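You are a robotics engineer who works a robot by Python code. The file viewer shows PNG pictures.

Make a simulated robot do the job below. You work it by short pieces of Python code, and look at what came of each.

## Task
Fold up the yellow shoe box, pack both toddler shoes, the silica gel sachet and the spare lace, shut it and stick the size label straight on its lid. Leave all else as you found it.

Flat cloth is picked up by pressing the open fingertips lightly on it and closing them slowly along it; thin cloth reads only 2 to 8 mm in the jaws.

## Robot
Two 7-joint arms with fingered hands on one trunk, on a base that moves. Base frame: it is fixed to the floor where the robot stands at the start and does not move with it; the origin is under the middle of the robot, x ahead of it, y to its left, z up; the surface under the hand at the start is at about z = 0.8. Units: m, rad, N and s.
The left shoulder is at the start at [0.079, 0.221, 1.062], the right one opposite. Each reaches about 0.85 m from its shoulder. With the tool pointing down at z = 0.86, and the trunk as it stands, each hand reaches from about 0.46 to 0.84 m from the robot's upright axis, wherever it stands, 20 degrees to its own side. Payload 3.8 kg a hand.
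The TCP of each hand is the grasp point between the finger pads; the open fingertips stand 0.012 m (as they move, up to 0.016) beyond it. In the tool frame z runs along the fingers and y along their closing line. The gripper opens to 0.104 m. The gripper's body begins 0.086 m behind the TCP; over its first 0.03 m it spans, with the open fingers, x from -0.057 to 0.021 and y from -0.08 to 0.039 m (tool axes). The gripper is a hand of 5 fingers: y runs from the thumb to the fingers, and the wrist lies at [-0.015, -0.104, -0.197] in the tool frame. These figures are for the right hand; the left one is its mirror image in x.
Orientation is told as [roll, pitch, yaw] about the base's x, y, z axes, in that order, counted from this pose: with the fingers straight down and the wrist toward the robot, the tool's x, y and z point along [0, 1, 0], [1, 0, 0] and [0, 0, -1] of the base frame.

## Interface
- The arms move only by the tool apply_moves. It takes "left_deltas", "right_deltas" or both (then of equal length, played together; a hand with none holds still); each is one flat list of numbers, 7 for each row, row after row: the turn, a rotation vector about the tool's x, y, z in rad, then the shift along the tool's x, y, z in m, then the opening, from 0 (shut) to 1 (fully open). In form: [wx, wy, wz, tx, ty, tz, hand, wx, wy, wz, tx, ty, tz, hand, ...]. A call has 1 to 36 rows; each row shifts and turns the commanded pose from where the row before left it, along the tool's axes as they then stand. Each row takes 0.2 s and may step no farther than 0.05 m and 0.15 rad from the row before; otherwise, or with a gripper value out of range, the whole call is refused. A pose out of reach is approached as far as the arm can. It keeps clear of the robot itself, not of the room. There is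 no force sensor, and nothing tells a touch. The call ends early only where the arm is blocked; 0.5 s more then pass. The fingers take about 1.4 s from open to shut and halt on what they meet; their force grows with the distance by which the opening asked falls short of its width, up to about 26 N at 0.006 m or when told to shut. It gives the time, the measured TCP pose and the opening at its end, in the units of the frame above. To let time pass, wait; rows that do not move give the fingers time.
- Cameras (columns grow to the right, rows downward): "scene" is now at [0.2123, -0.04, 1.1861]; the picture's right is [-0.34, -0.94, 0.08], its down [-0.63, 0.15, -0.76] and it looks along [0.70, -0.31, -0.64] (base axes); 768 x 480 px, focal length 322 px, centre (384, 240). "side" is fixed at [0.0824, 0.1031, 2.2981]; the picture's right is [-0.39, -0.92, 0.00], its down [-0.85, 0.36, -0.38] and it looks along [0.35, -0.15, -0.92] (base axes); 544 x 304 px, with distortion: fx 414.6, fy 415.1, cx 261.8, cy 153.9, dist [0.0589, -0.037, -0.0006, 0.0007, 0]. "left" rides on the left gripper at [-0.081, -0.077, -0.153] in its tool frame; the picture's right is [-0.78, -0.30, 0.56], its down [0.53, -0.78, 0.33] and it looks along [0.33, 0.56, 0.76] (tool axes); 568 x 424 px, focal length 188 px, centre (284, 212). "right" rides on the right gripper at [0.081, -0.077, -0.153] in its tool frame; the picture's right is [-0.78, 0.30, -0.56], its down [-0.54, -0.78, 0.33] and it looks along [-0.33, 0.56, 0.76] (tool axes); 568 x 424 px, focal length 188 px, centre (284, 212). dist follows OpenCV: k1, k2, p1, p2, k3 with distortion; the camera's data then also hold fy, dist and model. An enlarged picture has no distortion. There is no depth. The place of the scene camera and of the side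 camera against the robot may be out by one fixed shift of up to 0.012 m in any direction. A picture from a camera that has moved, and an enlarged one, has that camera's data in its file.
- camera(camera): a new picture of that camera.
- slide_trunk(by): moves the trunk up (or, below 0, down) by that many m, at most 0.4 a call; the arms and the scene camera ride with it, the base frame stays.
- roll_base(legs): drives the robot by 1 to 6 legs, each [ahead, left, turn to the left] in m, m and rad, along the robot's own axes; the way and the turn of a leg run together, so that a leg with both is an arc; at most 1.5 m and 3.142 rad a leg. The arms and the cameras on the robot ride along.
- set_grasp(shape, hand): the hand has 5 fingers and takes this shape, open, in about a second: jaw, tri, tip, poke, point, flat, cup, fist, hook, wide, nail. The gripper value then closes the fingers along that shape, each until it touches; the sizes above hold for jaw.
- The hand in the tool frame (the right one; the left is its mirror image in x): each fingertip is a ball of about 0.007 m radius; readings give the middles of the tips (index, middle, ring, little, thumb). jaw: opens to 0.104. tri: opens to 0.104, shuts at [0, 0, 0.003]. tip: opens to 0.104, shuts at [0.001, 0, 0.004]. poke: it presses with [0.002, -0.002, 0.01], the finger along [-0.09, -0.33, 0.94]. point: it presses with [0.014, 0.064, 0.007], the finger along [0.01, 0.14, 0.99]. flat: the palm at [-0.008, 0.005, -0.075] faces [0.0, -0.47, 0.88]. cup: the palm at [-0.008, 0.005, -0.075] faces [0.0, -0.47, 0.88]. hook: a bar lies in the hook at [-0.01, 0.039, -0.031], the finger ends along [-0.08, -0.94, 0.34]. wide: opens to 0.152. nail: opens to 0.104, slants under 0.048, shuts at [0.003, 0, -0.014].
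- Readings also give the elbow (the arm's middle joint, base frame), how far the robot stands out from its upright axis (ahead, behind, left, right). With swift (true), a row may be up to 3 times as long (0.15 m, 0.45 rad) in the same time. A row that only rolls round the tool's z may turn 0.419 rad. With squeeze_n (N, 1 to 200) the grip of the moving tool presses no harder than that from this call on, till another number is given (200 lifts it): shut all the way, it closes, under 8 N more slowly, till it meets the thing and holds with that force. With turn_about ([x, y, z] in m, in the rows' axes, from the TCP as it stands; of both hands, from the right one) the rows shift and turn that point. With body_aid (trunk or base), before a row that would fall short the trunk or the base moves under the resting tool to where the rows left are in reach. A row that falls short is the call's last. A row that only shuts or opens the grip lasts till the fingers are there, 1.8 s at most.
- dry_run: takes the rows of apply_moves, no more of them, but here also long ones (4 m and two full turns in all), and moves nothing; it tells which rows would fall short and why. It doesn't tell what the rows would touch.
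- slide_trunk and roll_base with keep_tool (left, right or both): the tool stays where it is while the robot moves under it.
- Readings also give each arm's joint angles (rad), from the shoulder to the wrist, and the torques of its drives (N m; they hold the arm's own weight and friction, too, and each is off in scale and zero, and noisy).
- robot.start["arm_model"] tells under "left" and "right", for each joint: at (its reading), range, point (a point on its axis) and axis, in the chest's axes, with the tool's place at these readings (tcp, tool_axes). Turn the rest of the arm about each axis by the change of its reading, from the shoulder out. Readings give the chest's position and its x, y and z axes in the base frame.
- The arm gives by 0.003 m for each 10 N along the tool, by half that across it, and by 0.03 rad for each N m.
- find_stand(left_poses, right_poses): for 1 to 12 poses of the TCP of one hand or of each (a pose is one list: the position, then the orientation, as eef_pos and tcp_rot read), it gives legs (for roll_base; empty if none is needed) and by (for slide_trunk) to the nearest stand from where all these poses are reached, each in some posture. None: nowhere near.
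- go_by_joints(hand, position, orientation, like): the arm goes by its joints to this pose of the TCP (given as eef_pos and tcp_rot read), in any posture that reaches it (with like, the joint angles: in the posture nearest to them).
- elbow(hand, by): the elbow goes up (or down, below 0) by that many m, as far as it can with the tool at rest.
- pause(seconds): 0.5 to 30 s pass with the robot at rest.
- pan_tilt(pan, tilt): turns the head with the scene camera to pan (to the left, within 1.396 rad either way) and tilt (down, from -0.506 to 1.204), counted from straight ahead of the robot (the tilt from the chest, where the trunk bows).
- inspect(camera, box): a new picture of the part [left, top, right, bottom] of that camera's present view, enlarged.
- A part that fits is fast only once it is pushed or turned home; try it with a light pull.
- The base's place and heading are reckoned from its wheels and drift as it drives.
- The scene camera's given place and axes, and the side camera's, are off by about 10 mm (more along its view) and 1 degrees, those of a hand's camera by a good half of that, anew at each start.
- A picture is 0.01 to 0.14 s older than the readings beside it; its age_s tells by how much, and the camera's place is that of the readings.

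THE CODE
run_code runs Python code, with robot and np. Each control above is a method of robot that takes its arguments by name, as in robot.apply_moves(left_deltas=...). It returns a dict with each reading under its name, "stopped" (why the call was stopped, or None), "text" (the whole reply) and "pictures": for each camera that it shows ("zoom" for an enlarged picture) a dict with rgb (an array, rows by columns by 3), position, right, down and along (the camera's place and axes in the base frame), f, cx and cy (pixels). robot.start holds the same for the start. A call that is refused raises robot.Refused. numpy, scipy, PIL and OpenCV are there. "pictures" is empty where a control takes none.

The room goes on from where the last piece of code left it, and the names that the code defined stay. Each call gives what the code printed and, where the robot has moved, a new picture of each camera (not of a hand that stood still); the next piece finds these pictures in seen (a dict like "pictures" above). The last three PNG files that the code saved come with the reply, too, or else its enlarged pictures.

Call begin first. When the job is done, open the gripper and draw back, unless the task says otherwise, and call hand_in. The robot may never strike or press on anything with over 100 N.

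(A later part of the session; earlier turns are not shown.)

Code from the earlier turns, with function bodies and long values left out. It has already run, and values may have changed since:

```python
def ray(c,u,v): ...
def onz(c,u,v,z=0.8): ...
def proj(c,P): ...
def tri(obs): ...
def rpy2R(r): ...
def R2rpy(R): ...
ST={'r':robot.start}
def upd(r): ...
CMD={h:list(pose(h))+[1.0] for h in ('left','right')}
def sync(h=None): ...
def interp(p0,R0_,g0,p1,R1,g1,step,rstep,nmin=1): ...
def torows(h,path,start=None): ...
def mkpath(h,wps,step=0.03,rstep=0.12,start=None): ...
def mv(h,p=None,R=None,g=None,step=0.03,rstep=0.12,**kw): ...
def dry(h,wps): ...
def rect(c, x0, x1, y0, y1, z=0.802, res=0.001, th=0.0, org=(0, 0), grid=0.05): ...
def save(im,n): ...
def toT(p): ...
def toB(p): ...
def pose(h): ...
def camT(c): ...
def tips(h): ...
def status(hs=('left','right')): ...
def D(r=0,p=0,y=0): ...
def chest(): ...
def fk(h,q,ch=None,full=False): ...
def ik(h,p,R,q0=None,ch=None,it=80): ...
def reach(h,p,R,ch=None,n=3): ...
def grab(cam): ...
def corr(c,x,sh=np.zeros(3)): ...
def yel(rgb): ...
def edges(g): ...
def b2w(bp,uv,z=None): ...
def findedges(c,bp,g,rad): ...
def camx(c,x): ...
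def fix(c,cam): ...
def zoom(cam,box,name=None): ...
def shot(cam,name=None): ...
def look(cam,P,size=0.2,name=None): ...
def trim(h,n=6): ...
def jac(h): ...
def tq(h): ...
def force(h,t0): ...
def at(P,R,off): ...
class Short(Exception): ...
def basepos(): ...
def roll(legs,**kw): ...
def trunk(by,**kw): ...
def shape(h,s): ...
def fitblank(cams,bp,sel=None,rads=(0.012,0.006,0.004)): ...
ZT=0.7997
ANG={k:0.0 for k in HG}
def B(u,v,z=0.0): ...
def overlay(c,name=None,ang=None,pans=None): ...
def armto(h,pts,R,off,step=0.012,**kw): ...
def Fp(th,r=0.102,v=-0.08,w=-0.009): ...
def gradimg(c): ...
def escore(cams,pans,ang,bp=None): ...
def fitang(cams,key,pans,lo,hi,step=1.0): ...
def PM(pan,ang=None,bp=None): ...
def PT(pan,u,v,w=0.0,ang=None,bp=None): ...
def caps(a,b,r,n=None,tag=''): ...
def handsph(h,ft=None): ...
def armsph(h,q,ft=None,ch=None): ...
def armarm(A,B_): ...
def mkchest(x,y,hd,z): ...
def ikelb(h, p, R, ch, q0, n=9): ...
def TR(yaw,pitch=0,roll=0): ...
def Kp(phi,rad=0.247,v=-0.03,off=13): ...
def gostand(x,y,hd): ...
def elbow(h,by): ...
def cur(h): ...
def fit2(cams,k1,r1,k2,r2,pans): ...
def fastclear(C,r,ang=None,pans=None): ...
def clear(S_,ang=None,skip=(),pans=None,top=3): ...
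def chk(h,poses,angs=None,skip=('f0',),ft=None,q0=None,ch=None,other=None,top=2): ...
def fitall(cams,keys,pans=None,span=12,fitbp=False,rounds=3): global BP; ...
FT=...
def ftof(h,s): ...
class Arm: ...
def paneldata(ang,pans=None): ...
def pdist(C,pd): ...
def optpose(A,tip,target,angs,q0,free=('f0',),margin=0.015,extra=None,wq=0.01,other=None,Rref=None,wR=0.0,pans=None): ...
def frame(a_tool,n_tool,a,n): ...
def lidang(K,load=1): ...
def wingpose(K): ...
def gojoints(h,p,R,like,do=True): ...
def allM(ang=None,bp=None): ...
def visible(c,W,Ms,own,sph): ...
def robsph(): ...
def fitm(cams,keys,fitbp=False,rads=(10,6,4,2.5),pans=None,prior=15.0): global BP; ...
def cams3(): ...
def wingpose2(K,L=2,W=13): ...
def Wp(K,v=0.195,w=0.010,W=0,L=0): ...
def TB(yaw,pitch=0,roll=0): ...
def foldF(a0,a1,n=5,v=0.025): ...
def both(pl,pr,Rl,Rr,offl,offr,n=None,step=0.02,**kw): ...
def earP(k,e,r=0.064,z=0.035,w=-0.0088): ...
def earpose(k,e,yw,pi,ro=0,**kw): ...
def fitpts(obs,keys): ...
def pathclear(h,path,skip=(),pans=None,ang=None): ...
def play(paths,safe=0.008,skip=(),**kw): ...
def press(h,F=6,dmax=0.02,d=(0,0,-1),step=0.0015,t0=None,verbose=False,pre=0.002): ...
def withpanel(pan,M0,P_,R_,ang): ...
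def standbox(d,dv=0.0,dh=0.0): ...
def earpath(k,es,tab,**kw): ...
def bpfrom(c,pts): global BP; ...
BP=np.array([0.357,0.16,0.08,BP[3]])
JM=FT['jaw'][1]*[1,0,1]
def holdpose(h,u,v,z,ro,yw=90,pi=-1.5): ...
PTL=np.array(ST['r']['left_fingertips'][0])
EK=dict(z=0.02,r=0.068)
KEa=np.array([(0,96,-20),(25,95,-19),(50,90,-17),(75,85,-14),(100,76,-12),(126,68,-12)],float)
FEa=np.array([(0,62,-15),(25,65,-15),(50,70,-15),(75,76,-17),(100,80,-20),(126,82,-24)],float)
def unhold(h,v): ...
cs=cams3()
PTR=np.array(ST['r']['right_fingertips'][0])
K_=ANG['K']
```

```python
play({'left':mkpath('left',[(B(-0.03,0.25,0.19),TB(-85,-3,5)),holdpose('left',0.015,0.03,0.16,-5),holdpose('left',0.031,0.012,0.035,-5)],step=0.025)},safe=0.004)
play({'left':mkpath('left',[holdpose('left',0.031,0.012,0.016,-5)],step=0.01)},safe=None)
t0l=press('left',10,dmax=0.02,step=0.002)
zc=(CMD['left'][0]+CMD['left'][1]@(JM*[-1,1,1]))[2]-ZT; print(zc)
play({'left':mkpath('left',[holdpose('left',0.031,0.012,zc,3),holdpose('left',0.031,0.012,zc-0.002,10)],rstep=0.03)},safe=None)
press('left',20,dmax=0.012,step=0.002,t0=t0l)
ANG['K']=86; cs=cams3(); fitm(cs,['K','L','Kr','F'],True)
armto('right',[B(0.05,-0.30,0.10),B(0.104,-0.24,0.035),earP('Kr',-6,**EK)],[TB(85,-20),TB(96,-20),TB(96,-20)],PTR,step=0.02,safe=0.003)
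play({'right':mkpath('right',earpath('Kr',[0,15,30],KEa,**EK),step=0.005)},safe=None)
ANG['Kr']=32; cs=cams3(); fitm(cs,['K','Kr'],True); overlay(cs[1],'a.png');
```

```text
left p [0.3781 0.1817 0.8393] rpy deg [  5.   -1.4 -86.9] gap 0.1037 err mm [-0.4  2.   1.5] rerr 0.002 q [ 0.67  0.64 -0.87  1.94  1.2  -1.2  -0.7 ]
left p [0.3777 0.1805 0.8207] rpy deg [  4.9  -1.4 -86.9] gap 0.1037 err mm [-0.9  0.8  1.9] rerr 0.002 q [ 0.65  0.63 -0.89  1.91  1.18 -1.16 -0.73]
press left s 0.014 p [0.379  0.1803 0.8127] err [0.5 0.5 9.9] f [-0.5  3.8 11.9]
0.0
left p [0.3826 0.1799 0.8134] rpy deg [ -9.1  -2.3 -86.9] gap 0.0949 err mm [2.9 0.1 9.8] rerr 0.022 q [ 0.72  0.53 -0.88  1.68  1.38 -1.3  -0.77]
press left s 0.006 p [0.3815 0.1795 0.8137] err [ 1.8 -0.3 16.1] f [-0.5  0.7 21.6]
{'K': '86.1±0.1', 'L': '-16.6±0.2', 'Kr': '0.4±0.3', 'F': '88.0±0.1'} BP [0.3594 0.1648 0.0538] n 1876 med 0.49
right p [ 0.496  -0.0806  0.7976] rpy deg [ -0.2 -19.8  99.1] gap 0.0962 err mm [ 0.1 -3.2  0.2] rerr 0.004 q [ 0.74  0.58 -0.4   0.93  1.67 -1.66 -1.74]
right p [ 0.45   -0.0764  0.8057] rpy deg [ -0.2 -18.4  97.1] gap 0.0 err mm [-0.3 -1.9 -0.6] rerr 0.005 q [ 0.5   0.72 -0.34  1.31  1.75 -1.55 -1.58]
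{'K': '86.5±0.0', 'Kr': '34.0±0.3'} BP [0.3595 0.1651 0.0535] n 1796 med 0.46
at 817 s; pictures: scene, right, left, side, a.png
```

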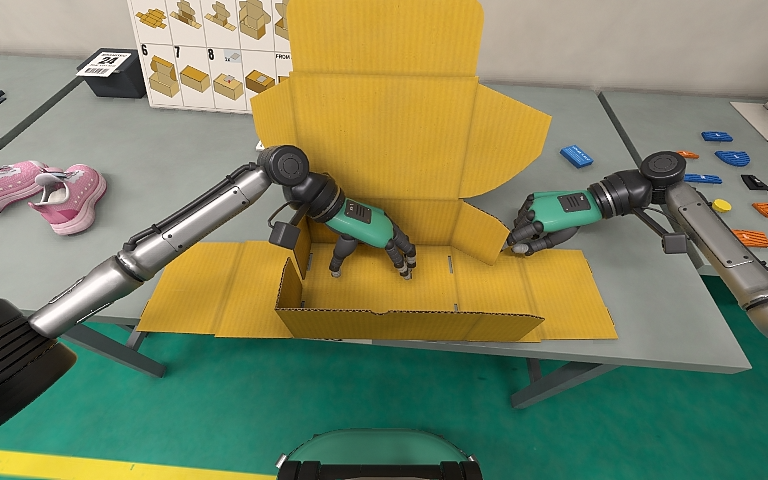

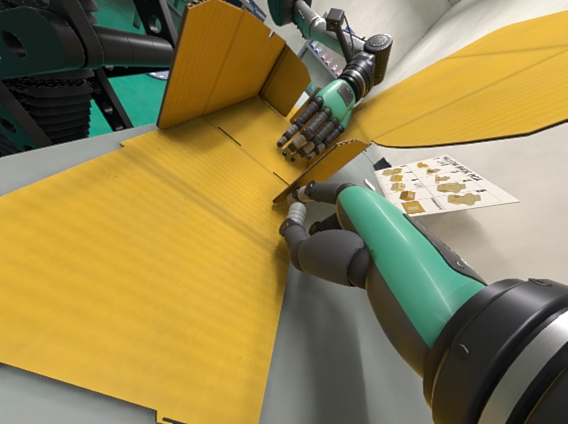

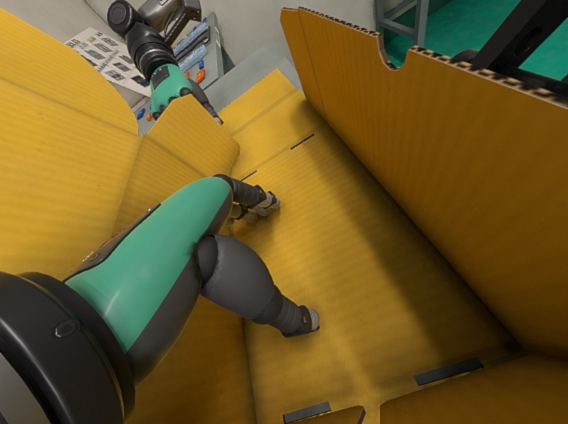

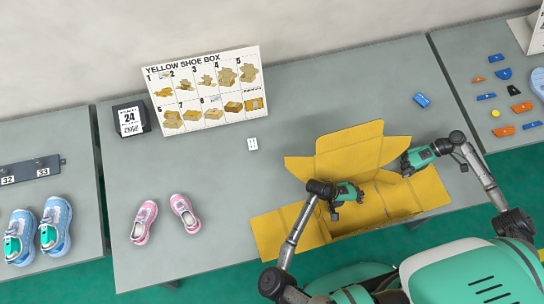

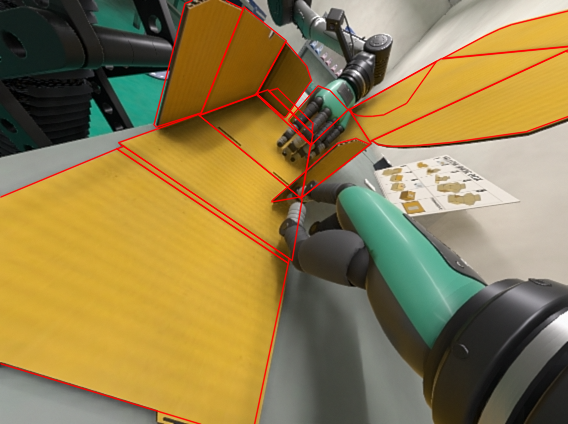

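```python
play({'right':mkpath('right',earpath('Kr',np.linspace(40,122,7),KEa,**EK),step=0.007)},safe=None)
ANG['Kr']=123; cs=cams3(); fitm(cs,['K','Kr'],True)
play({'right':mkpath('right',earpath('Kr',np.linspace(110,66,4),KEa,**EK),step=0.008)},safe=None)
cs=cams3(); fitang(cs,'Kr',['Kr'],60,115); fitm(cs,['K','Kr','F','Fr'],True)
armto('right',[B(0.03,-0.26,0.04),B(-0.05,-0.27,0.04),B(-0.105,-0.24,0.035),earP('Fr',-7,**EK)],[TB(85,-15),TB(75,-15),TB(62,-15),TB(62,-15)],PTR,step=0.02,safe=0.003)
play({'right':mkpath('right',earpath('Fr',[0,15,30,45],FEa,**EK),step=0.005)},safe=None)
ANG['Fr']=47; cs=cams3(); fitm(cs,['F','Fr'],True); overlay(cs[1],'a.png');
```

```text
right p [0.3837 0.009  0.8146] rpy deg [ -0.2 -12.   72.2] gap 0.0958 err mm [-0.7 -2.1 -0.3] rerr 0.005 q [ 0.06  0.84 -0.28  2.02  1.39 -1.01 -0.85]
{'K': '86.1±0.1', 'Kr': '122.0±0.2'} BP [0.3597 0.1647 0.0539] n 1543 med 0.46
right p [ 0.4082 -0.0552  0.812 ] rpy deg [ -0.2 -15.1  89.9] gap 0.0958 err mm [-2.  -3.5  0. ] rerr 0.003 q [ 0.26  0.83 -0.27  1.66  1.72 -1.34 -1.36]
Kr = 85.0 score 3757 median 2346
{'K': '86.2±0.0', 'Kr': '85.4±0.3', 'F': '87.7±0.1', 'Fr': '-0.1±0.1'} BP [0.3605 0.1651 0.0537] n 1680 med 0.48
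right p [ 0.2515 -0.0946  0.802 ] rpy deg [ -0.3 -14.9  65. ] gap 0.0958 err mm [-1.7 -2.  -1.1] rerr 0.006 q [-0.84  0.66  0.45  2.27  1.62 -0.99 -1.27]
right p [ 0.3185 -0.076   0.8098] rpy deg [ -0.3 -15.1  72.1] gap 0.0958 err mm [-0.4 -1.1  0. ] rerr 0.005 q [-0.47  0.87  0.21  2.1   1.66 -1.03 -1.19]
{'F': '89.6±0.1', 'Fr': '47.1±0.3'} BP [0.3603 0.1653 0.052 ] n 1536 med 0.47
at 839 s; pictures: scene, right, side, a.png
```

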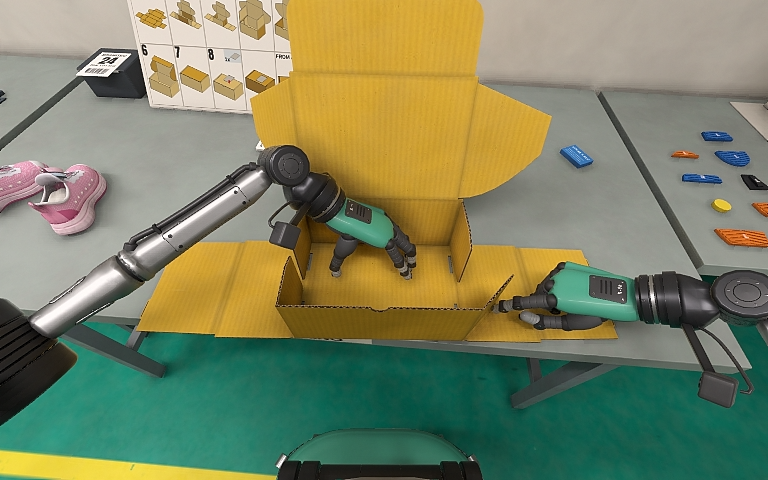

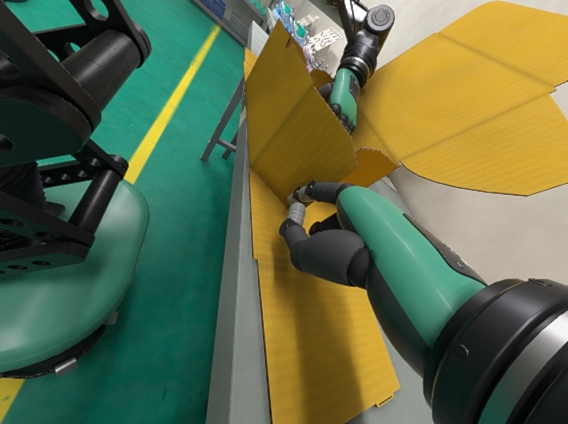

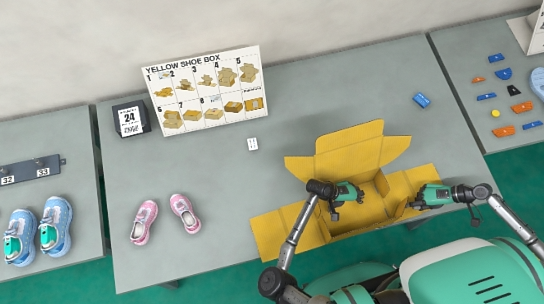

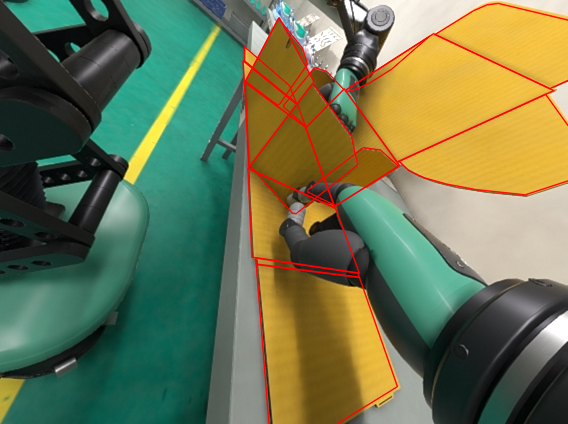

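```python
play({'right':mkpath('right',earpath('Fr',np.linspace(55,124,6),FEa,**EK),step=0.007)},safe=None)
ANG['Fr']=124; cs=cams3(); fitm(cs,['F','Fr'],True)
play({'right':mkpath('right',earpath('Fr',np.linspace(110,66,4),FEa,**EK),step=0.008)},safe=None)
cs=cams3(); fitang(cs,'Fr',['Fr'],60,115); fitm(cs,['F','Fr','Kr','K'],True)
print(np.round(chk('right',earpath('Kr',[70,90,105,120],KEa,**EK),[{'Kr':e} for e in (85,90,105,120)],skip=('f0',),top=3) or 0))
```

```text
right p [0.3471 0.0122 0.8003] rpy deg [  0.  -23.6  84.9] gap 0.0 err mm [-0.3 -1.9  0.2] rerr 0.002 q [-0.05  0.75 -0.17  1.91  1.7  -1.13 -1.32]
{'F': '89.5±0.1', 'Fr': '126.8±0.3'} BP [0.3604 0.1654 0.0518] n 1358 med 0.44
right p [ 0.3404 -0.0554  0.8074] rpy deg [ -0.2 -16.6  77.1] gap 0.0961 err mm [ 0.6 -0.4  0.1] rerr 0.007 q [-0.27  0.88  0.05  2.01  1.68 -1.08 -1.23]
Fr = 89.0 score 2973 median 1848
{'F': '89.1±0.1', 'Fr': '88.5±0.4', 'Kr': '84.4±0.3', 'K': '86.3±0.0'} BP [0.3606 0.1654 0.0526] n 1510 med 0.48
0 e0 [ 0.26  0.83 -0.28  1.69  1.7  -1.31 -1.32] [('th/Sr', 35), ('th/table', 37), ('f2/Sr', 40)] 
1 e0 [ 0.16  0.86 -0.27  1.85  1.61 -1.17 -1.15] [('th/Fr', 31), ('th/Kr', 31), ('th/Sr', 36)] 
2 e0 [ 0.11  0.87 -0.28  1.94  1.52 -1.08 -1.  ] [('th/Fr', 12), ('th/Kr', 33), ('palm/Fr', 34)] 
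3 e0 [ 0.09  0.86 -0.3   2.    1.42 -1.01 -0.86] [('th/Fr', 1), ('palm/Fr', 18), ('f1/Fr', 29)] 
0
at 850 s; pictures: scene, right, side
```

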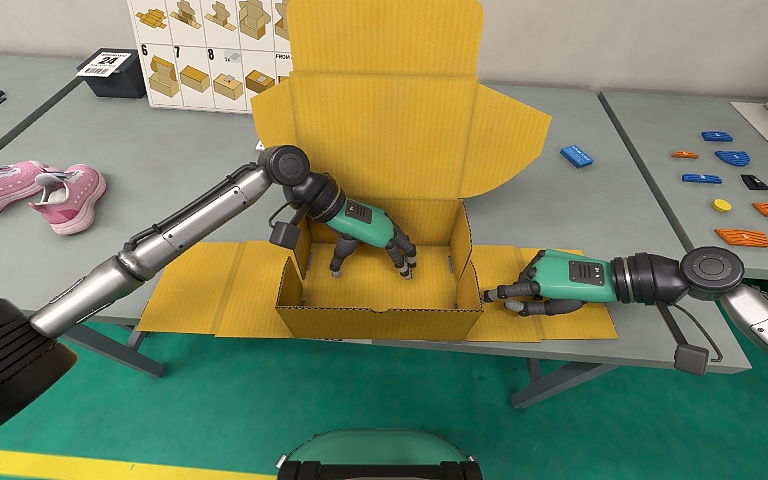

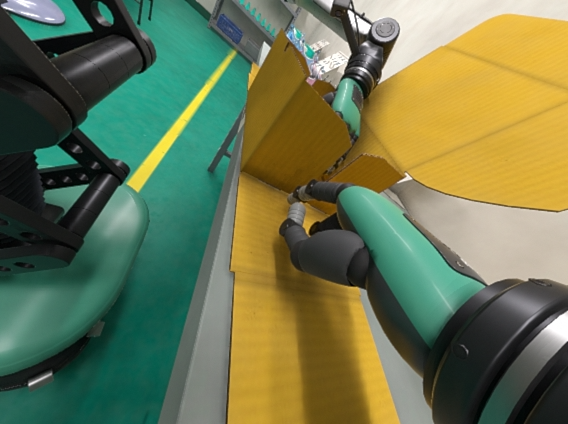

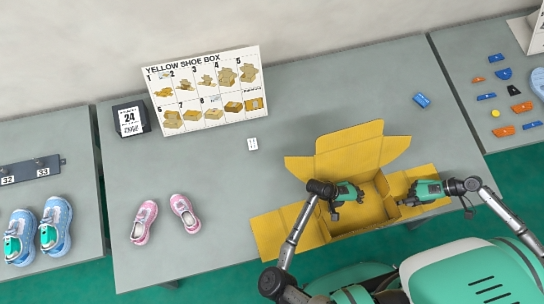

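```python
KEb=np.array([(60,88,-15),(90,85,-15),(126,82,-20)],float)
chk('right',earpath('Kr',[105,122],KEb,**EK),[{'Kr':e} for e in (105,122)],skip=('f0',),top=3)
play({'right':mkpath('right',earpath('Kr',[66,85,100,112,122],KEb,**EK),step=0.008)},safe=None)
upd(robot.pause(seconds=1.5))
play({'right':mkpath('right',earpath('Kr',[108,90,68],KEb,**EK),step=0.008)},safe=None)
cs=cams3(); fitang(cs,'Kr',['Kr'],70,115); fitm(cs,['F','Fr','Kr','K'],True)
armto('right',[B(0.0,-0.26,0.06),B(-0.03,-0.30,0.15)],TB(75,-15),PTR,step=0.02,safe=0.003,quiet=True)
```

```text
0 e0 [ 0.21  0.79 -0.3   1.77  1.66 -1.22 -1.25] [('th/Fr', 18), ('palm/Wr', 31), ('th/Sr', 34)] 
1 e0 [ 0.21  0.75 -0.31  1.77  1.65 -1.18 -1.24] [('th/Fr', 9), ('palm/Wr', 24), ('f3/Wr', 29)] 
right p [0.3992 0.0122 0.8083] rpy deg [ -0.4 -19.5  85.5] gap 0.0961 err mm [ 0.  -1.2  0.6] rerr 0.007 q [ 0.2   0.73 -0.29  1.77  1.64 -1.2  -1.24]
right p [ 0.4096 -0.0505  0.813 ] rpy deg [ -0.2 -15.   90.3] gap 0.0957 err mm [-0.2 -1.6  1.1] rerr 0.003 q [ 0.26  0.81 -0.26  1.67  1.7  -1.35 -1.35]
Kr = 91.0 score 3615 median 2182
{'F': '88.7±0.1', 'Fr': '89.8±0.7', 'Kr': '91.7±0.3', 'K': '86.4±0.0'} BP [0.3607 0.1644 0.0549] n 1455 med 0.5
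at 865 s; pictures: scene, right, side
```

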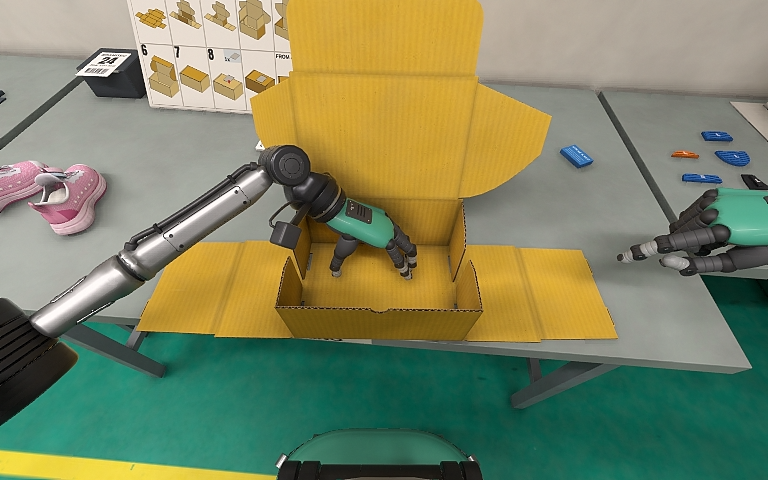

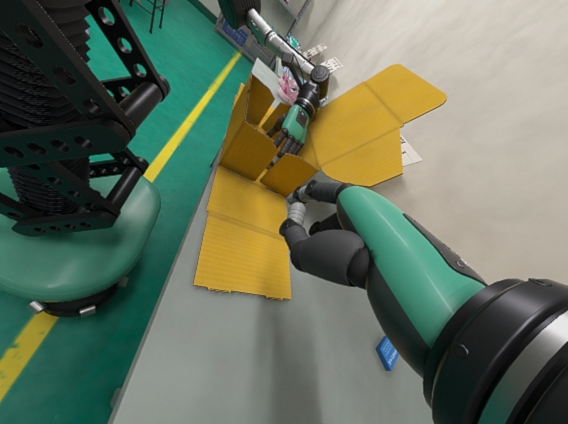

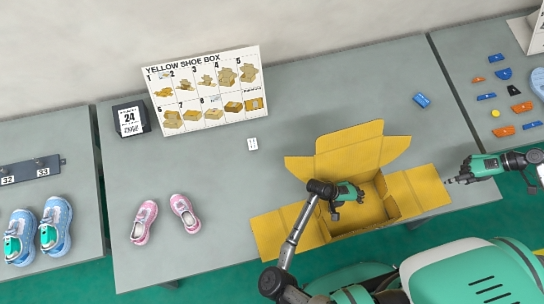

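```python
zc=0.003
play({'left':mkpath('left',[holdpose('left',0.031,0.012,0.003,10),holdpose('left',0.031,0.012,0.003,-5),holdpose('left',0.027,0.012,0.03,-5),holdpose('left',0.012,0.012,0.17,-5)+(None,0.02)],step=0.005,rstep=0.04)},safe=None,quiet=True)
ANG['K']=91; cs=cams3(); fitm(cs,['F','Fl','Fr','Kl','Kr','K','L'],True)
mv('left',B(-0.02,0.30,0.17),TB(-50,-10))
shape('left','poke'); PKL=np.array(ST['r']['left_fingertips'][0]); shape('right','jaw')
Rr=TB(-20,-15)
armto('left',[B(0.10,0.32,0.08),B(0.10,0.32,0.035)],Rr,PKL,step=0.025)
armto('left',[B(0.10,0.32,0.014)],Rr,PKL,step=0.01,safe=None)
t0l=press('left',2.5,dmax=0.012,step=0.001); print(tips('left')[0])
mv('left',CMD['left'][0]+[-0.045,0,0],step=0.005,safe=None)
mv('left',CMD['left'][0]+[0.005,0,0.01],step=0.005,safe=None,quiet=True); mv('left',CMD['left'][0]+[0,0.02,0.08],safe=None,quiet=True)
BP=BP+[-0.007,0,0.07,0]; cs=cams3(); fitm(cs,['F','K'],True,rads=(20,12,6,4,2.5)); overlay(cs[0],'a.png'); print(B(-0.081,0.3636))
```

```text
{'F': '88.8±0.1', 'Fl': '90.3±0.3', 'Fr': '89.7±0.5', 'Kl': '89.2±0.2', 'Kr': '91.9±0.3', 'K': '91.3±0.1', 'L': '-16.8±0.2'} BP [0.3605 0.1646 0.0546] n 2232 med 0.5
left p [0.3246 0.466  0.9723] rpy deg [ -0.1 -10.2 -47. ] gap 0.0961 err mm [0.4 2.9 2.6] rerr 0.005 q [-0.43  0.94  0.7   2.26  1.66 -1.27 -0.62]
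left p [0.4427 0.4929 0.8376] rpy deg [ -0.1 -14.9 -17. ] gap 0.0 err mm [ 1.6  0.3 -0.5] rerr 0.003 q [-0.17  0.94  0.08  1.96  1.04 -0.7  -0.14]
left p [0.4401 0.4938 0.8168] rpy deg [ -0.1 -14.9 -17. ] gap 0.0 err mm [-1.   1.3 -0.3] rerr 0.003 q [-0.17  0.92  0.05  1.92  1.03 -0.66 -0.18]
press left s 0.008 p [0.4415 0.4931 0.81  ] err [0.3 0.6 2.9] f [0.1 0.4 2.5]
[0.4421 0.4909 0.8065]
left p [0.3965 0.4924 0.8099] rpy deg [ -0. -15. -17.] gap 0.0 err mm [ 0.4 -0.2  2.8] rerr 0.001 q [-0.41  0.91  0.19  2.04  1.03 -0.6  -0.19]
{'F': '89.0±0.1', 'K': '91.1±0.1'} BP [0.3513 0.1604 0.1362] n 2056 med 0.46
[0.2217 0.5096 0.7997]
at 893 s; pictures: scene, right, left, side, a.png
```

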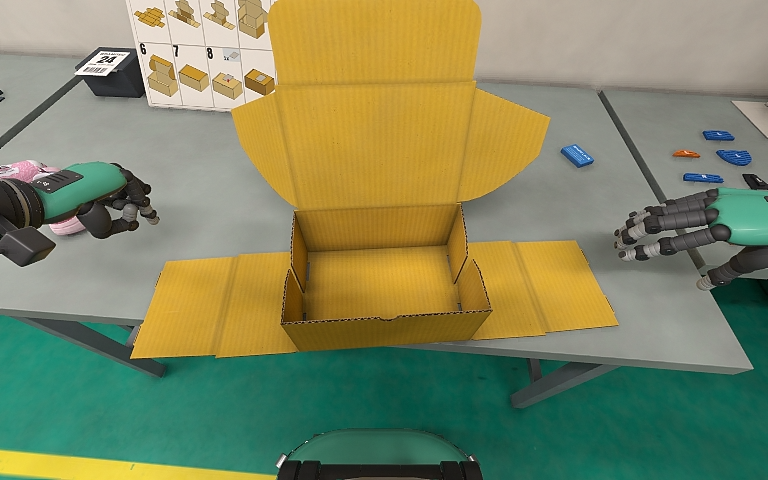

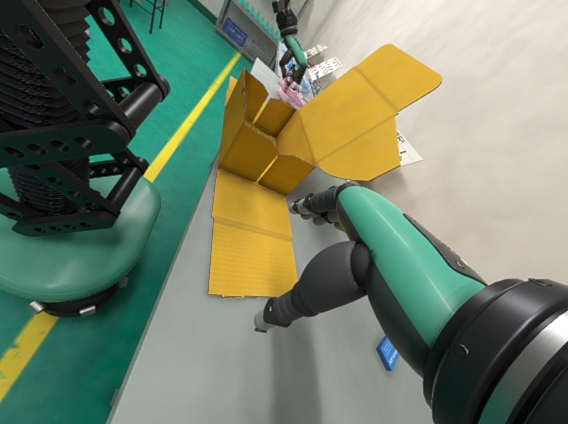

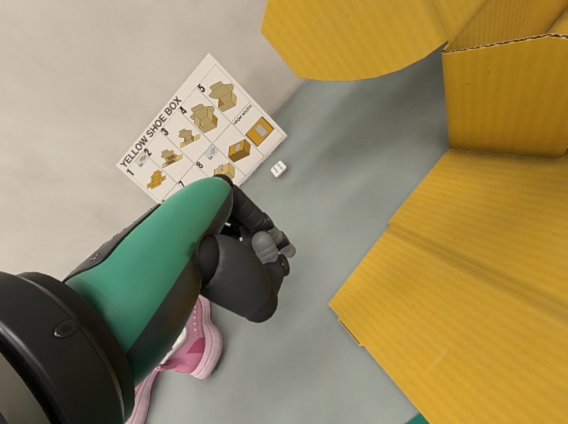

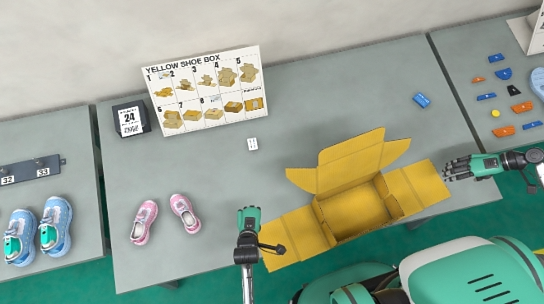

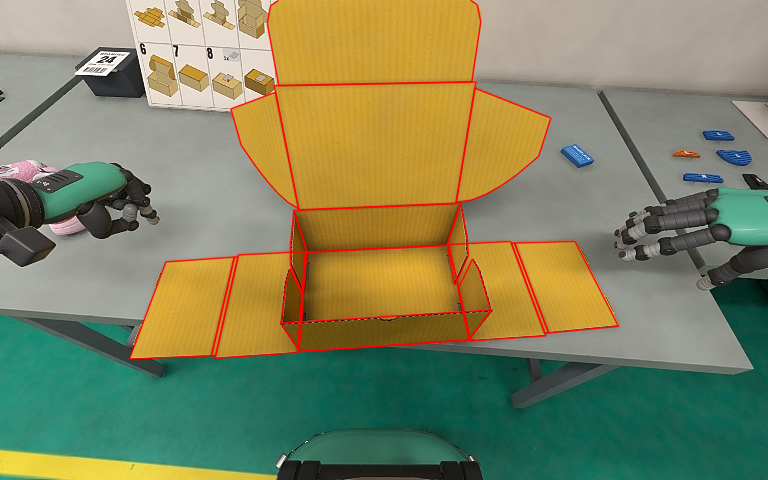

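```python
def sideang(n,S,RI): return {'S'+n:S,'R'+n:RI/2,'I'+n:RI/2}
def sidepose(n,S,RI,u=-0.06,r=0.085,w=-0.0088,yw=None,pi=None):
    s=1 if n=='l' else -1; h='left' if s>0 else 'right'; lam=S+RI
    pi=np.interp(lam,[0,45,90,135,180,220],[-40,-45,-50,-38,-12,6]) if pi is None else pi
    yw=np.interp(lam,[0,45,90,220],[62,72,80,85]) if yw is None else yw
    R=TB(-s*yw,pi); return at(PT('I'+n,u,s*(0.25+r),w,sideang(n,S,RI)),R,ftof(h,'point')[0]),R
SEQ=[(0,0,-0.026),(15,0,-0.02),(40,0,-0.0088),(65,0,-0.0088),(90,0,-0.0088),(90,45,-0.0088),(90,90,-0.0088),(90,125,-0.0088)]
for d,dv in ((0.40,0.05),(0.43,0.08)):
    p=B(-d,dv); ch=mkchest(p[0],p[1],np.degrees(BP[2]),1.19); print(d,dv)
    q,e=ik('right',*holdpose('right',0.025,-0.05,0.0095,8),[0.7,0.49,-0.83,1.66,1.36,-1.35,-0.76],ch); SR=armsph('right',q,FT['jaw'],ch); print(round(e*1000),q.round(2),clear(SR,{'K':89},skip=('f0','f1','f2','th'),top=4),[clear(SR,sideang('l',90,a),pans=['Il'],top=1,skip=('th',)) for a in (90,110,130,150)])
    chk('left',[sidepose('l',S,RI,w=w) for S,RI,w in SEQ],[sideang('l',S,RI) for S,RI,w in SEQ],skip=(),ft=ftof('left','point'),ch=ch,top=3,other=SR)
```

```text
0.4 0.05
0 [ 0.64  0.68 -0.73  1.71  1.45 -1.37 -0.91] [('th0/Kr', -9), ('palm/K', 2), ('palm/L', 3), ('w6/Wr', 6)] [[('f1/table', 3)], [('f3/Il', -3)], [('f1/table', 3)], [('f1/table', 3)]]
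0 e0 [-0.31  0.63  0.28  1.4   2.15 -1.37 -1.91] [('f0/Il', -5), ('th/Il', 11), ('f1/Il', 26)] ('f0/f0', 319)
1 e0 [-0.36  0.69  0.35  1.54  2.2  -1.39 -1.8 ] [('f0/Il', 2), ('th/Il', 15), ('f1/Il', 33)] ('f0/f0', 316)
2 e0 [-0.41  0.74  0.43  1.81  2.27 -1.37 -1.6 ] [('f0/Il', -1), ('th/Il', 20), ('f1/Il', 39)] ('f0/f3', 288)
3 e0 [-0.36  0.77  0.36  2.02  2.27 -1.26 -1.45] [('f0/Il', 0), ('th/Il', 33), ('f1/Il', 52)] ('f0/f3', 247)
4 e0 [-0.21  0.77  0.11  2.13  2.21 -1.1  -1.36] [('f0/Il', -1), ('th/Il', 37), ('f1/Il', 55)] ('f0/palm', 189)
5 e0 [ 0.03  0.91 -0.19  2.24  1.94 -0.91 -1.09] [('f0/Il', 0), ('th/Il', 30), ('f1/Il', 43)] ('f0/palm', 131)
6 e0 [ 0.54  0.92 -0.67  2.26  1.44 -1.08 -0.54] [('f0/Il', 0), ('th/Il', 22), ('f0/F', 22)] ('f0/palm', 86)
7 e0 [ 0.7   0.81 -0.85  2.2   1.24 -1.31 -0.41] [('f0/Il', 0), ('th0/Il', 4), ('th0/Rl', 4)] ('f0/f0', 75)
0.43 0.08
0 [ 0.7   0.67 -0.71  1.57  1.5  -1.41 -1.02] [('th0/Kr', -9), ('palm/K', 2), ('palm/L', 2), ('w6/Wr', 5)] [[('f1/table', 3)], [('f3/Il', -3)], [('f1/table', 3)], [('f1/table', 3)]]
0 e0 [-0.23  0.62  0.19  1.42  2.13 -1.28 -1.87] [('f0/Il', -5), ('th/Il', 11), ('f1/Il', 26)] ('f0/f0', 319)
1 e0 [-0.28  0.69  0.25  1.56  2.17 -1.31 -1.76] [('f0/Il', 2), ('th/Il', 15), ('f1/Il', 33)] ('f0/f0', 315)
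2 e0 [-0.29  0.75  0.3   1.81  2.22 -1.28 -1.55] [('f0/Il', -1), ('th/Il', 20), ('f1/Il', 39)] ('f0/f3', 288)
3 e0 [-0.21  0.78  0.2   1.99  2.21 -1.18 -1.4 ] [('f0/Il', 0), ('th/Il', 33), ('f1/Il', 52)] ('f0/f3', 247)
4 e0 [-0.02  0.75 -0.06  2.07  2.13 -1.04 -1.31] [('f0/Il', -1), ('th/Il', 37), ('f1/Il', 55)] ('f0/palm', 189)
5 e0 [ 0.24  0.82 -0.37  2.14  1.85 -0.9  -1.01] [('f0/Il', -1), ('th/Il', 30), ('f1/Il', 43)] ('f0/palm', 131)
6 e0 [ 0.66  0.78 -0.76  2.14  1.38 -1.12 -0.51] [('f0/Il', 0), ('th/Il', 22), ('f0/F', 22)] ('f0/palm', 86)
7 e0 [ 0.8   0.69 -0.92  2.06  1.22 -1.32 -0.41] [('f0/Il', 0), ('th0/Il', 4), ('th0/Rl', 4)] ('f0/f0', 75)
at 893 s; pictures: none, as the robot has not moved
```

```python
mv('right',B(-0.04,-0.27,0.18),TB(70,-10),0.6); upd(robot.pause(seconds=1)); mv('left',B(0.0,0.36,0.13),TB(-50,-20))
shape('left','point'); PTL=np.array(ST['r']['left_fingertips'][0])
standbox(0.41,0.05)
cs=cams3(); fitm(cs,['F','K'],True)
FT['jaw6']=np.array(ST['r']['right_fingertips']); print(FT['jaw6'])
for v_ in (-0.03,-0.04,-0.05):
  for pi in (-1.5,3):
    q,e=ik('right',*holdpose('right',0.028,v_,0.0095,8,pi=pi),[0.7,0.49,-0.83,1.66,1.36,-1.35,-0.76]); SR=armsph('right',q,FT['jaw6']); print(v_,pi,round(e*1000),clear(SR,{'K':89},skip=('f0','f1','f2','th'),top=3),sorted(sum([[x for x in clear(SR,sideang('l',90,a),pans=['Il'],top=8) if 'Il' in x[0]] for a in (90,100,110,120,130,150)],[]),key=lambda x:x[1])[:2])
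```

```text
right p [ 0.35   -0.1135  0.9798] rpy deg [  0.1 -10.   77.9] gap 0.0625 err mm [ 1.6 -1.   0.1] rerr 0.003 q [-0.31  1.16  0.52  2.15  1.94 -1.33 -0.94]
left p [0.3016 0.5165 0.9302] rpy deg [ -0.1 -20.1 -42.2] gap 0.0 err mm [-0.9 -0.5  0.5] rerr 0.003 q [-0.66  0.75  0.83  2.15  1.83 -1.14 -0.98]
base [-0.0651  0.1551  0.1371] None
{'F': '88.8±0.1', 'K': '90.8±0.1'} BP [0.3518 0.1601 0.1398] n 2519 med 0.47
[[ 0.006   0.0385  0.0038]
 [-0.0114  0.0391  0.0037]
 [-0.0271  0.0389 -0.0008]
 [-0.0427  0.0409 -0.0119]
 [ 0.0007 -0.0395  0.003 ]]
-0.03 -1.5 0 [('palm/K', -1), ('palm/L', -1), ('w6/Wr', 3)] [('f3/Il', -10), ('f3/Il', -5)]
-0.03 3 0 [('palm/K', -1), ('palm/L', 0), ('f3/K', 5)] [('f3/Il', -10), ('f3/Il', -6)]
-0.04 -1.5 0 [('palm/K', -1), ('palm/L', 0), ('w6/Wr', 3)] [('f3/Il', -6), ('f3/Il', 2)]
-0.04 3 0 [('palm/K', -1), ('palm/L', 0), ('f3/K', 5)] [('f3/Il', -6), ('f3/Il', 1)]
-0.05 -1.5 0 [('palm/K', -1), ('palm/L', 0), ('th0/Kr', 0)] [('f3/Il', 3), ('f3/Il', 9)]
-0.05 3 0 [('palm/K', -1), ('palm/L', 0), ('th0/Kr', 4)] [('f3/Il', 1), ('f3/Il', 8)]
at 901 s; pictures: scene, right, left, side
```

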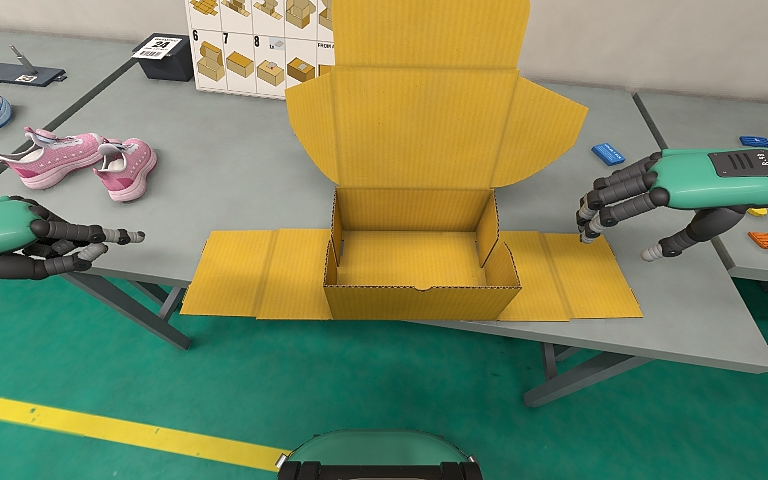

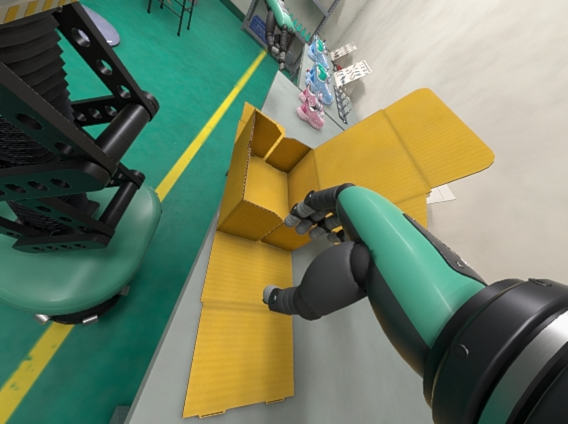

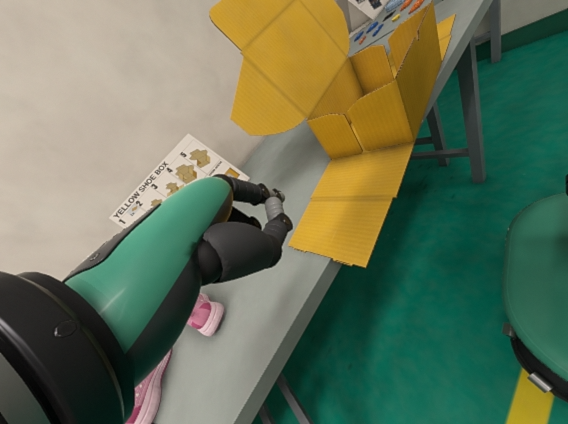

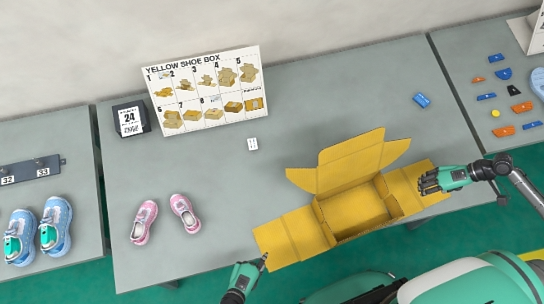

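```python
_hs=handsph
def handsph(h,ft=None):
    ft=np.array(ST['r'][h+'_fingertips'] if ft is None else ft,float); m=np.array([1 if h=='right' else -1,1,1.])
    S_=[s for s in _hs(h,ft) if s[2]!='f3']; t=ft[3]*m; mc=np.array([-0.043,.02,-.088]); d=t-mc; L=np.linalg.norm(d); l1,l2=0.043,0.04 if L>0.065 else 0.032
    a=(l1**2-l2**2+L**2)/(2*L); pip=mc+d/L*a+np.array([0,d[2],-d[1]])/L*np.sqrt(max(l1**2-a**2,0))
    return S_+[(p*m,r,g) for p,r,g in caps(mc,pip,.010,tag='f3')+caps(pip,t,.0085,tag='f3')]
def hold(h,v,roll=8,F=16,u=0.03,pi=0):
    s=1 if h=='right' else -1
    play({h:mkpath(h,[(B(-0.03,-s*0.2,0.19),TB(s*85,-3,-s*4)),holdpose(h,0.015,v*0.7,0.16,-4,pi=pi),holdpose(h,u,v*0.8,0.10,-4,pi=pi),holdpose(h,u,v,0.035,-4,pi=pi)],step=0.025)},safe=0.002)
    play({h:mkpath(h,[holdpose(h,u,v,0.016,-4,pi=pi)],step=0.01)},safe=None)
    t0=press(h,8,dmax=0.02,step=0.002)
    zc=(CMD[h][0]+CMD[h][1]@(JM*[s,1,1]))[2]-ZT
    play({h:mkpath(h,[holdpose(h,u,v,zc-0.001,roll,pi=pi)],rstep=0.03)},safe=None)
    press(h,F,dmax=0.012,step=0.002,t0=t0); print(tips(h)[:,2]); return t0
t0r=hold('right',-0.045)
cs=cams3(); fitm(cs,['F','K','Kl','Kr','Fl','Fr'],True)
p,R=sidepose('l',0,0,w=-0.032); fd=R@np.array([0,0.35,0.94])
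play({'left':mkpath('left',[(p-0.06*fd+[0,0,0.03],R),(p-0.05*fd,R),(p,R,None,0.008)],step=0.025)},safe=0.0)
print(clear(cur('left'))); look('left',tips('left')[0],0.15,'a.png');
```

```text
right p [0.3761 0.1186 0.8402] rpy deg [-4.2  0.1 97.9] gap 0.0626 err mm [-0.6  0.5  2.2] rerr 0.005 q [-1.14  2.4   0.74  1.86  2.38 -0.44 -1.2 ]
right p [0.3744 0.1191 0.8188] rpy deg [-4.2  0.1 97.9] gap 0.0626 err mm [-2.3  0.9 -0.2] rerr 0.005 q [-1.18  2.46  0.68  1.81  2.52 -0.37 -1.34]
press right s 0.008 p [0.3757 0.1202 0.815 ] err [-1.  2.  6.] f [-1.5  0.7  8.4]
right p [0.375  0.1159 0.8152] rpy deg [ 3.6 -0.4 97.8] gap 0.0622 err mm [-2.6 -2.4  4.9] rerr 0.078 q [-1.18  2.56  0.62  1.69  2.84 -0.51 -1.52]
EXTRA {'right hand out of reach, approached as far as the arm can': 'row 1 (row 1: joint 1, 2, 5 at its end (1 is at the shoulder); short by 0.003 m and 0.0 rad)'}
right p [0.3754 0.1167 0.8154] rpy deg [ 3.9 -0.4 97.7] gap 0.0633 err mm [-2.2 -1.6  9.1] rerr 0.072 q [-1.18  2.56  0.62  1.69  2.84 -0.51 -1.52]
Traceback (most recent call last):
  File "code80", line 13, in press
    s=min(s+step,dmax); mv(h,p0+d*s,quiet=True,check=False,safe=None); f=force(h,t0)
                        ~~^^^^^^^^^^^^^^^^^^^^^^^^^^^^^^^^^^^^^^^^^^^
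  File "code7", line 43, in mv
    return play({h:mkpath(h,[(p,R,g)],step,rstep)},**kw)
  File "code79", line 16, in play
    return _play(paths,**kw)
  File "code23", line 19, in play
    raise Short(str(r['stopped'])+str(ex))
Short: None{'right hand out of reach, approached as far as the arm can': 'row 1 (row 1: joint 1, 2, 5 at its end (1 is at the shoulder); short by 0.003 m and 0.0 rad)'}
at 911 s; pictures: scene, right, side
```

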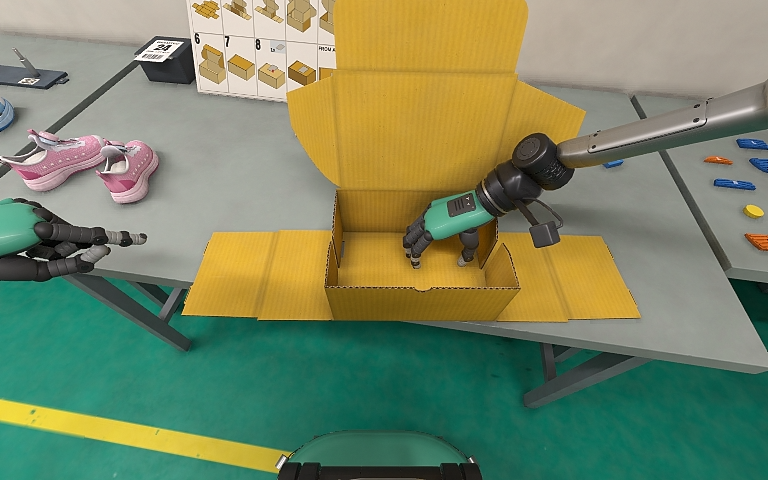

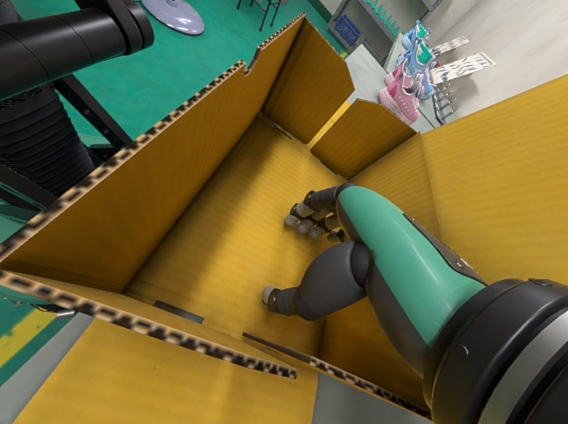

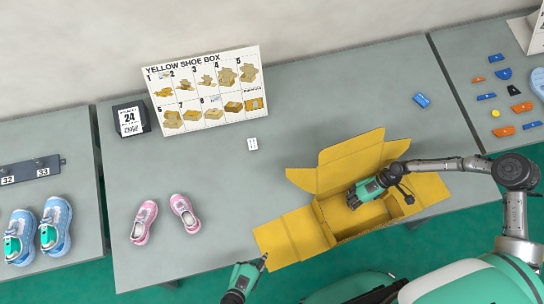

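```python
play({'right':mkpath('right',[(CMD['right'][0]+[0,0,0.012],TB(90,0,-2)),(CMD['right'][0]+[0,0,0.035],TB(90,0,-4))],step=0.008)},safe=None,check=False)
elbow('right',-0.2); status(['right']); elbow('right',-0.1); status(['right'])
trim('right',4)
```

```text
right p [0.3739 0.1151 0.8479] rpy deg [-4.   0.3 97.9] gap 0.0634 err mm [-1.5 -1.6 -2.5] rerr 0.005 q [-1.04  2.47  0.61  1.88  2.63 -0.39 -1.38]
elbow [ 0.2492 -0.2169  1.2344] None
right p [0.3737 0.1154 0.848 ] rpy deg [-4.   0.3 98. ] gap 0.0634 err mm [-1.6 -1.3 -2.4] rerr 0.005 q [-1.16  2.37  0.77  1.87  2.32 -0.47 -1.15]
elbow [ 0.2492 -0.2169  1.2344] None
right p [0.374  0.1154 0.8481] rpy deg [-4.   0.3 97.9] gap 0.0634 err mm [-1.4 -1.3 -2.3] rerr 0.005 q [-1.15  2.37  0.77  1.87  2.32 -0.47 -1.15]
Traceback (most recent call last):
  File "code108", line 4, in <module>
    trim('right',4)
    ~~~~^^^^^^^^^^^
  File "code21", line 6, in trim
    mv(h,p0+[0,0,0.002*((i+1)%2)],quiet=True); p,R=pose(h); E.append(p-CMD[h][0]); Er.append(Rot.from_matrix(R@CMD[h][1].T).as_rotvec())
    ~~^^^^^^^^^^^^^^^^^^^^^^^^^^^^^^^^^^^^^^^
  File "code7", line 43, in mv
    return play({h:mkpath(h,[(p,R,g)],step,rstep)},**kw)
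  File "code79", line 15, in play
    if w[0]<safe: raise Short('clearance %s %s row %d: %s'%(h,w[1],w[2],out))
                  ^^^^^^^^^^^^^^^^^^^^^^^^^^^^^^^^^^^^^^^^^^^^^^^^^^^^^^^^^^^
Short: clearance right th0 row 0: [4]
at 914 s; pictures: scene, right, side
```

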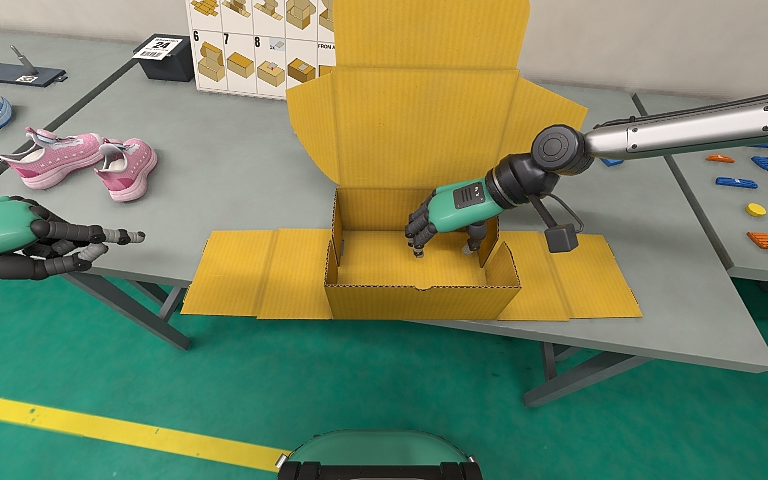

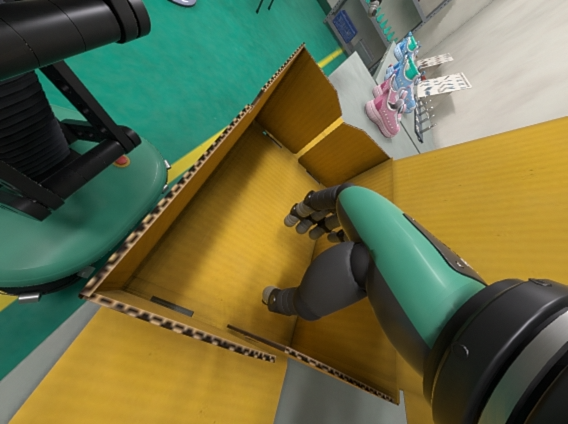

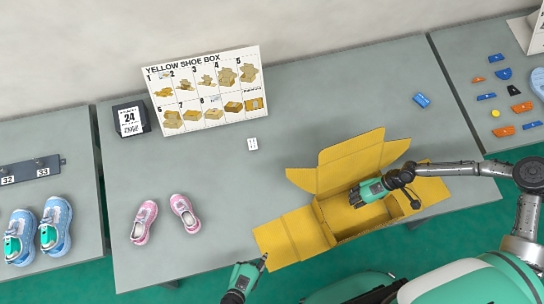

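```python
import inspect as _ins
status()
print(BP, ANG)
shot('scene','s.png')
```

```text
left p [0.2271 0.5558 0.9292] rpy deg [ -0.  -20.2 -37.9] gap 0.0 err mm [-1.5 -0.   0.3] rerr 0.004 q [-0.66  0.75  0.83  2.15  1.83 -1.14 -0.98]
right p [0.374  0.1154 0.8481] rpy deg [-4.   0.3 97.9] gap 0.0634 err mm [-1.4 -1.3 -2.3] rerr 0.005 q [-1.15  2.37  0.77  1.87  2.32 -0.47 -1.15]
[0.3518 0.1601 0.1398 0.8012] {'F': 88.78045226488629, 'K': 90.84325598365696, 'L': -16.78829889843087, 'T': -1.2035225100733704, 'Fl': 90.33438361075784, 'Kl': 89.24188886635666, 'Wl': -40.1995650471912, 'Sl': 0.0, 'Rl': 0.0, 'Il': 0.0, 'Fr': 89.67164715146826, 'Kr': 91.85981029851528, 'Wr': 1.4024863472104923, 'Sr': 0.0, 'Rr': 0.0, 'Ir': 0.0}
at 914 s; pictures: s.png
```

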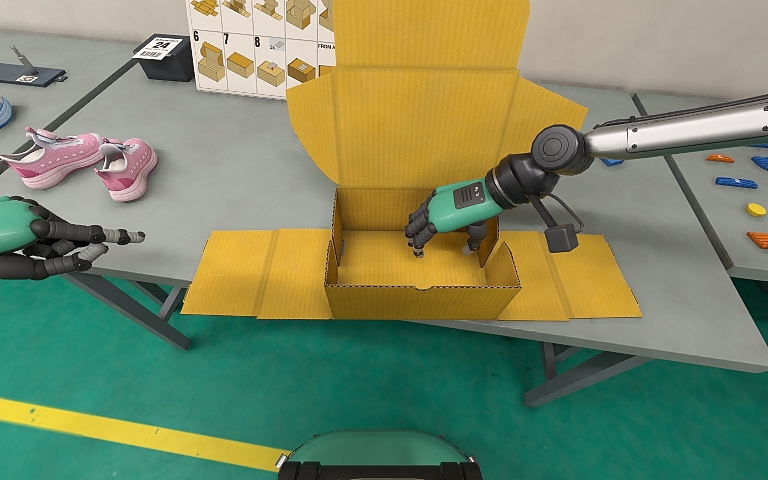

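```python
print(clear(cur('right'),top=4))
p,R=pose('right')
path=mkpath('right',[(B(0.0,-0.045,0.10),R),(B(-0.02,-0.045,0.20),R)],step=0.025)
print(pathclear('right',path,()))
chk('right',[(x[0],x[1]) for x in path])
```

```text
[('th0/Kr', 2), ('th/Kr', 8), ('th0/Fr', 11), ('th/Fr', 17)]
((np.float64(0.008399844113044997), np.str_('th0'), 0), [8, 19, 25, 32, 41, 53, 67, 78])
0 e0 [-1.1   2.36  0.76  1.91  2.32 -0.48 -1.12] [('th0/Kr', 8), ('th/Kr', 14)] 
1 e0 [-1.04  2.34  0.74  1.96  2.31 -0.5  -1.08] [('th/Kr', 20), ('th0/Kr', 20)] 
2 e0 [-0.98  2.33  0.73  2.    2.31 -0.51 -1.05] [('th/Kr', 26), ('th/Fr', 28)] 
3 e0 [-0.92  2.31  0.73  2.03  2.32 -0.54 -1.02] [('th/Kr', 33), ('th/Fr', 33)] 
4 e0 [-0.86  2.29  0.73  2.06  2.32 -0.58 -1.  ] [('th/Fr', 41), ('th/Kr', 45)] 
5 e0 [-0.81  2.27  0.74  2.08  2.33 -0.61 -0.97] [('th/Fr', 53), ('f3/L', 60)] 
6 e0 [-0.76  2.25  0.75  2.1   2.35 -0.65 -0.95] [('th/Fr', 68), ('f3/L', 69)] 
7 e0 [-0.71  2.24  0.76  2.12  2.36 -0.69 -0.92] [('f3/L', 78), ('th/Fr', 85)]
at 914 s; pictures: none, as the robot has not moved
```

```python
play({'right':path},safe=0.002)
Rr=TB(85,-3,-4)
path=mkpath('right',[(B(-0.09,-0.10,0.24),Rr)],step=0.025)
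print(pathclear('right',path,()))
play({'right':path})
status(['right'])
gojoints('right',B(-0.03,-0.08,0.22),TB(88,-3,-4),[0.65,0.65,-0.8,1.8,1.3,-1.3,-0.8],do=False)
```

```text
right p [0.3372 0.1115 0.9993] rpy deg [-4.2  0.7 98. ] gap 0.0634 err mm [-1.1 -1.3 -0.4] rerr 0.009 q [-0.72  2.22  0.77  2.13  2.33 -0.7  -0.9 ]
((np.float64(0.0874890411035129), np.str_('th'), 0), [87, 93, 99, 109])
right p [0.2722 0.0479 1.0383] rpy deg [-4.1 -2.5 93. ] gap 0.0634 err mm [-4.4 -0.6 -1.4] rerr 0.009 q [-0.35  1.73  0.59  2.41  2.14 -0.95 -0.72]
right p [0.2722 0.0479 1.0383] rpy deg [-4.1 -2.5 93. ] gap 0.0634 err mm [-4.4 -0.6 -1.4] rerr 0.009 q [-0.35  1.73  0.59  2.41  2.14 -0.95 -0.72]
target q [ 0.76  0.93 -0.45  2.17  1.66 -1.48 -0.61] 3.388719660020761e-06
   0.2 [0.2968 0.0151 1.037 ] ('f0/F', 111) ('upper/upper', 332)
   0.5 [0.3177 0.0041 1.0272] ('f0/Fr', 106) ('upper/upper', 332)
   0.8 [0.3298 0.0382 1.0186] ('th/Fr', 93) ('upper/upper', 332)
worst ('th/Fr', 90)
at 918 s; pictures: scene, right, side
```

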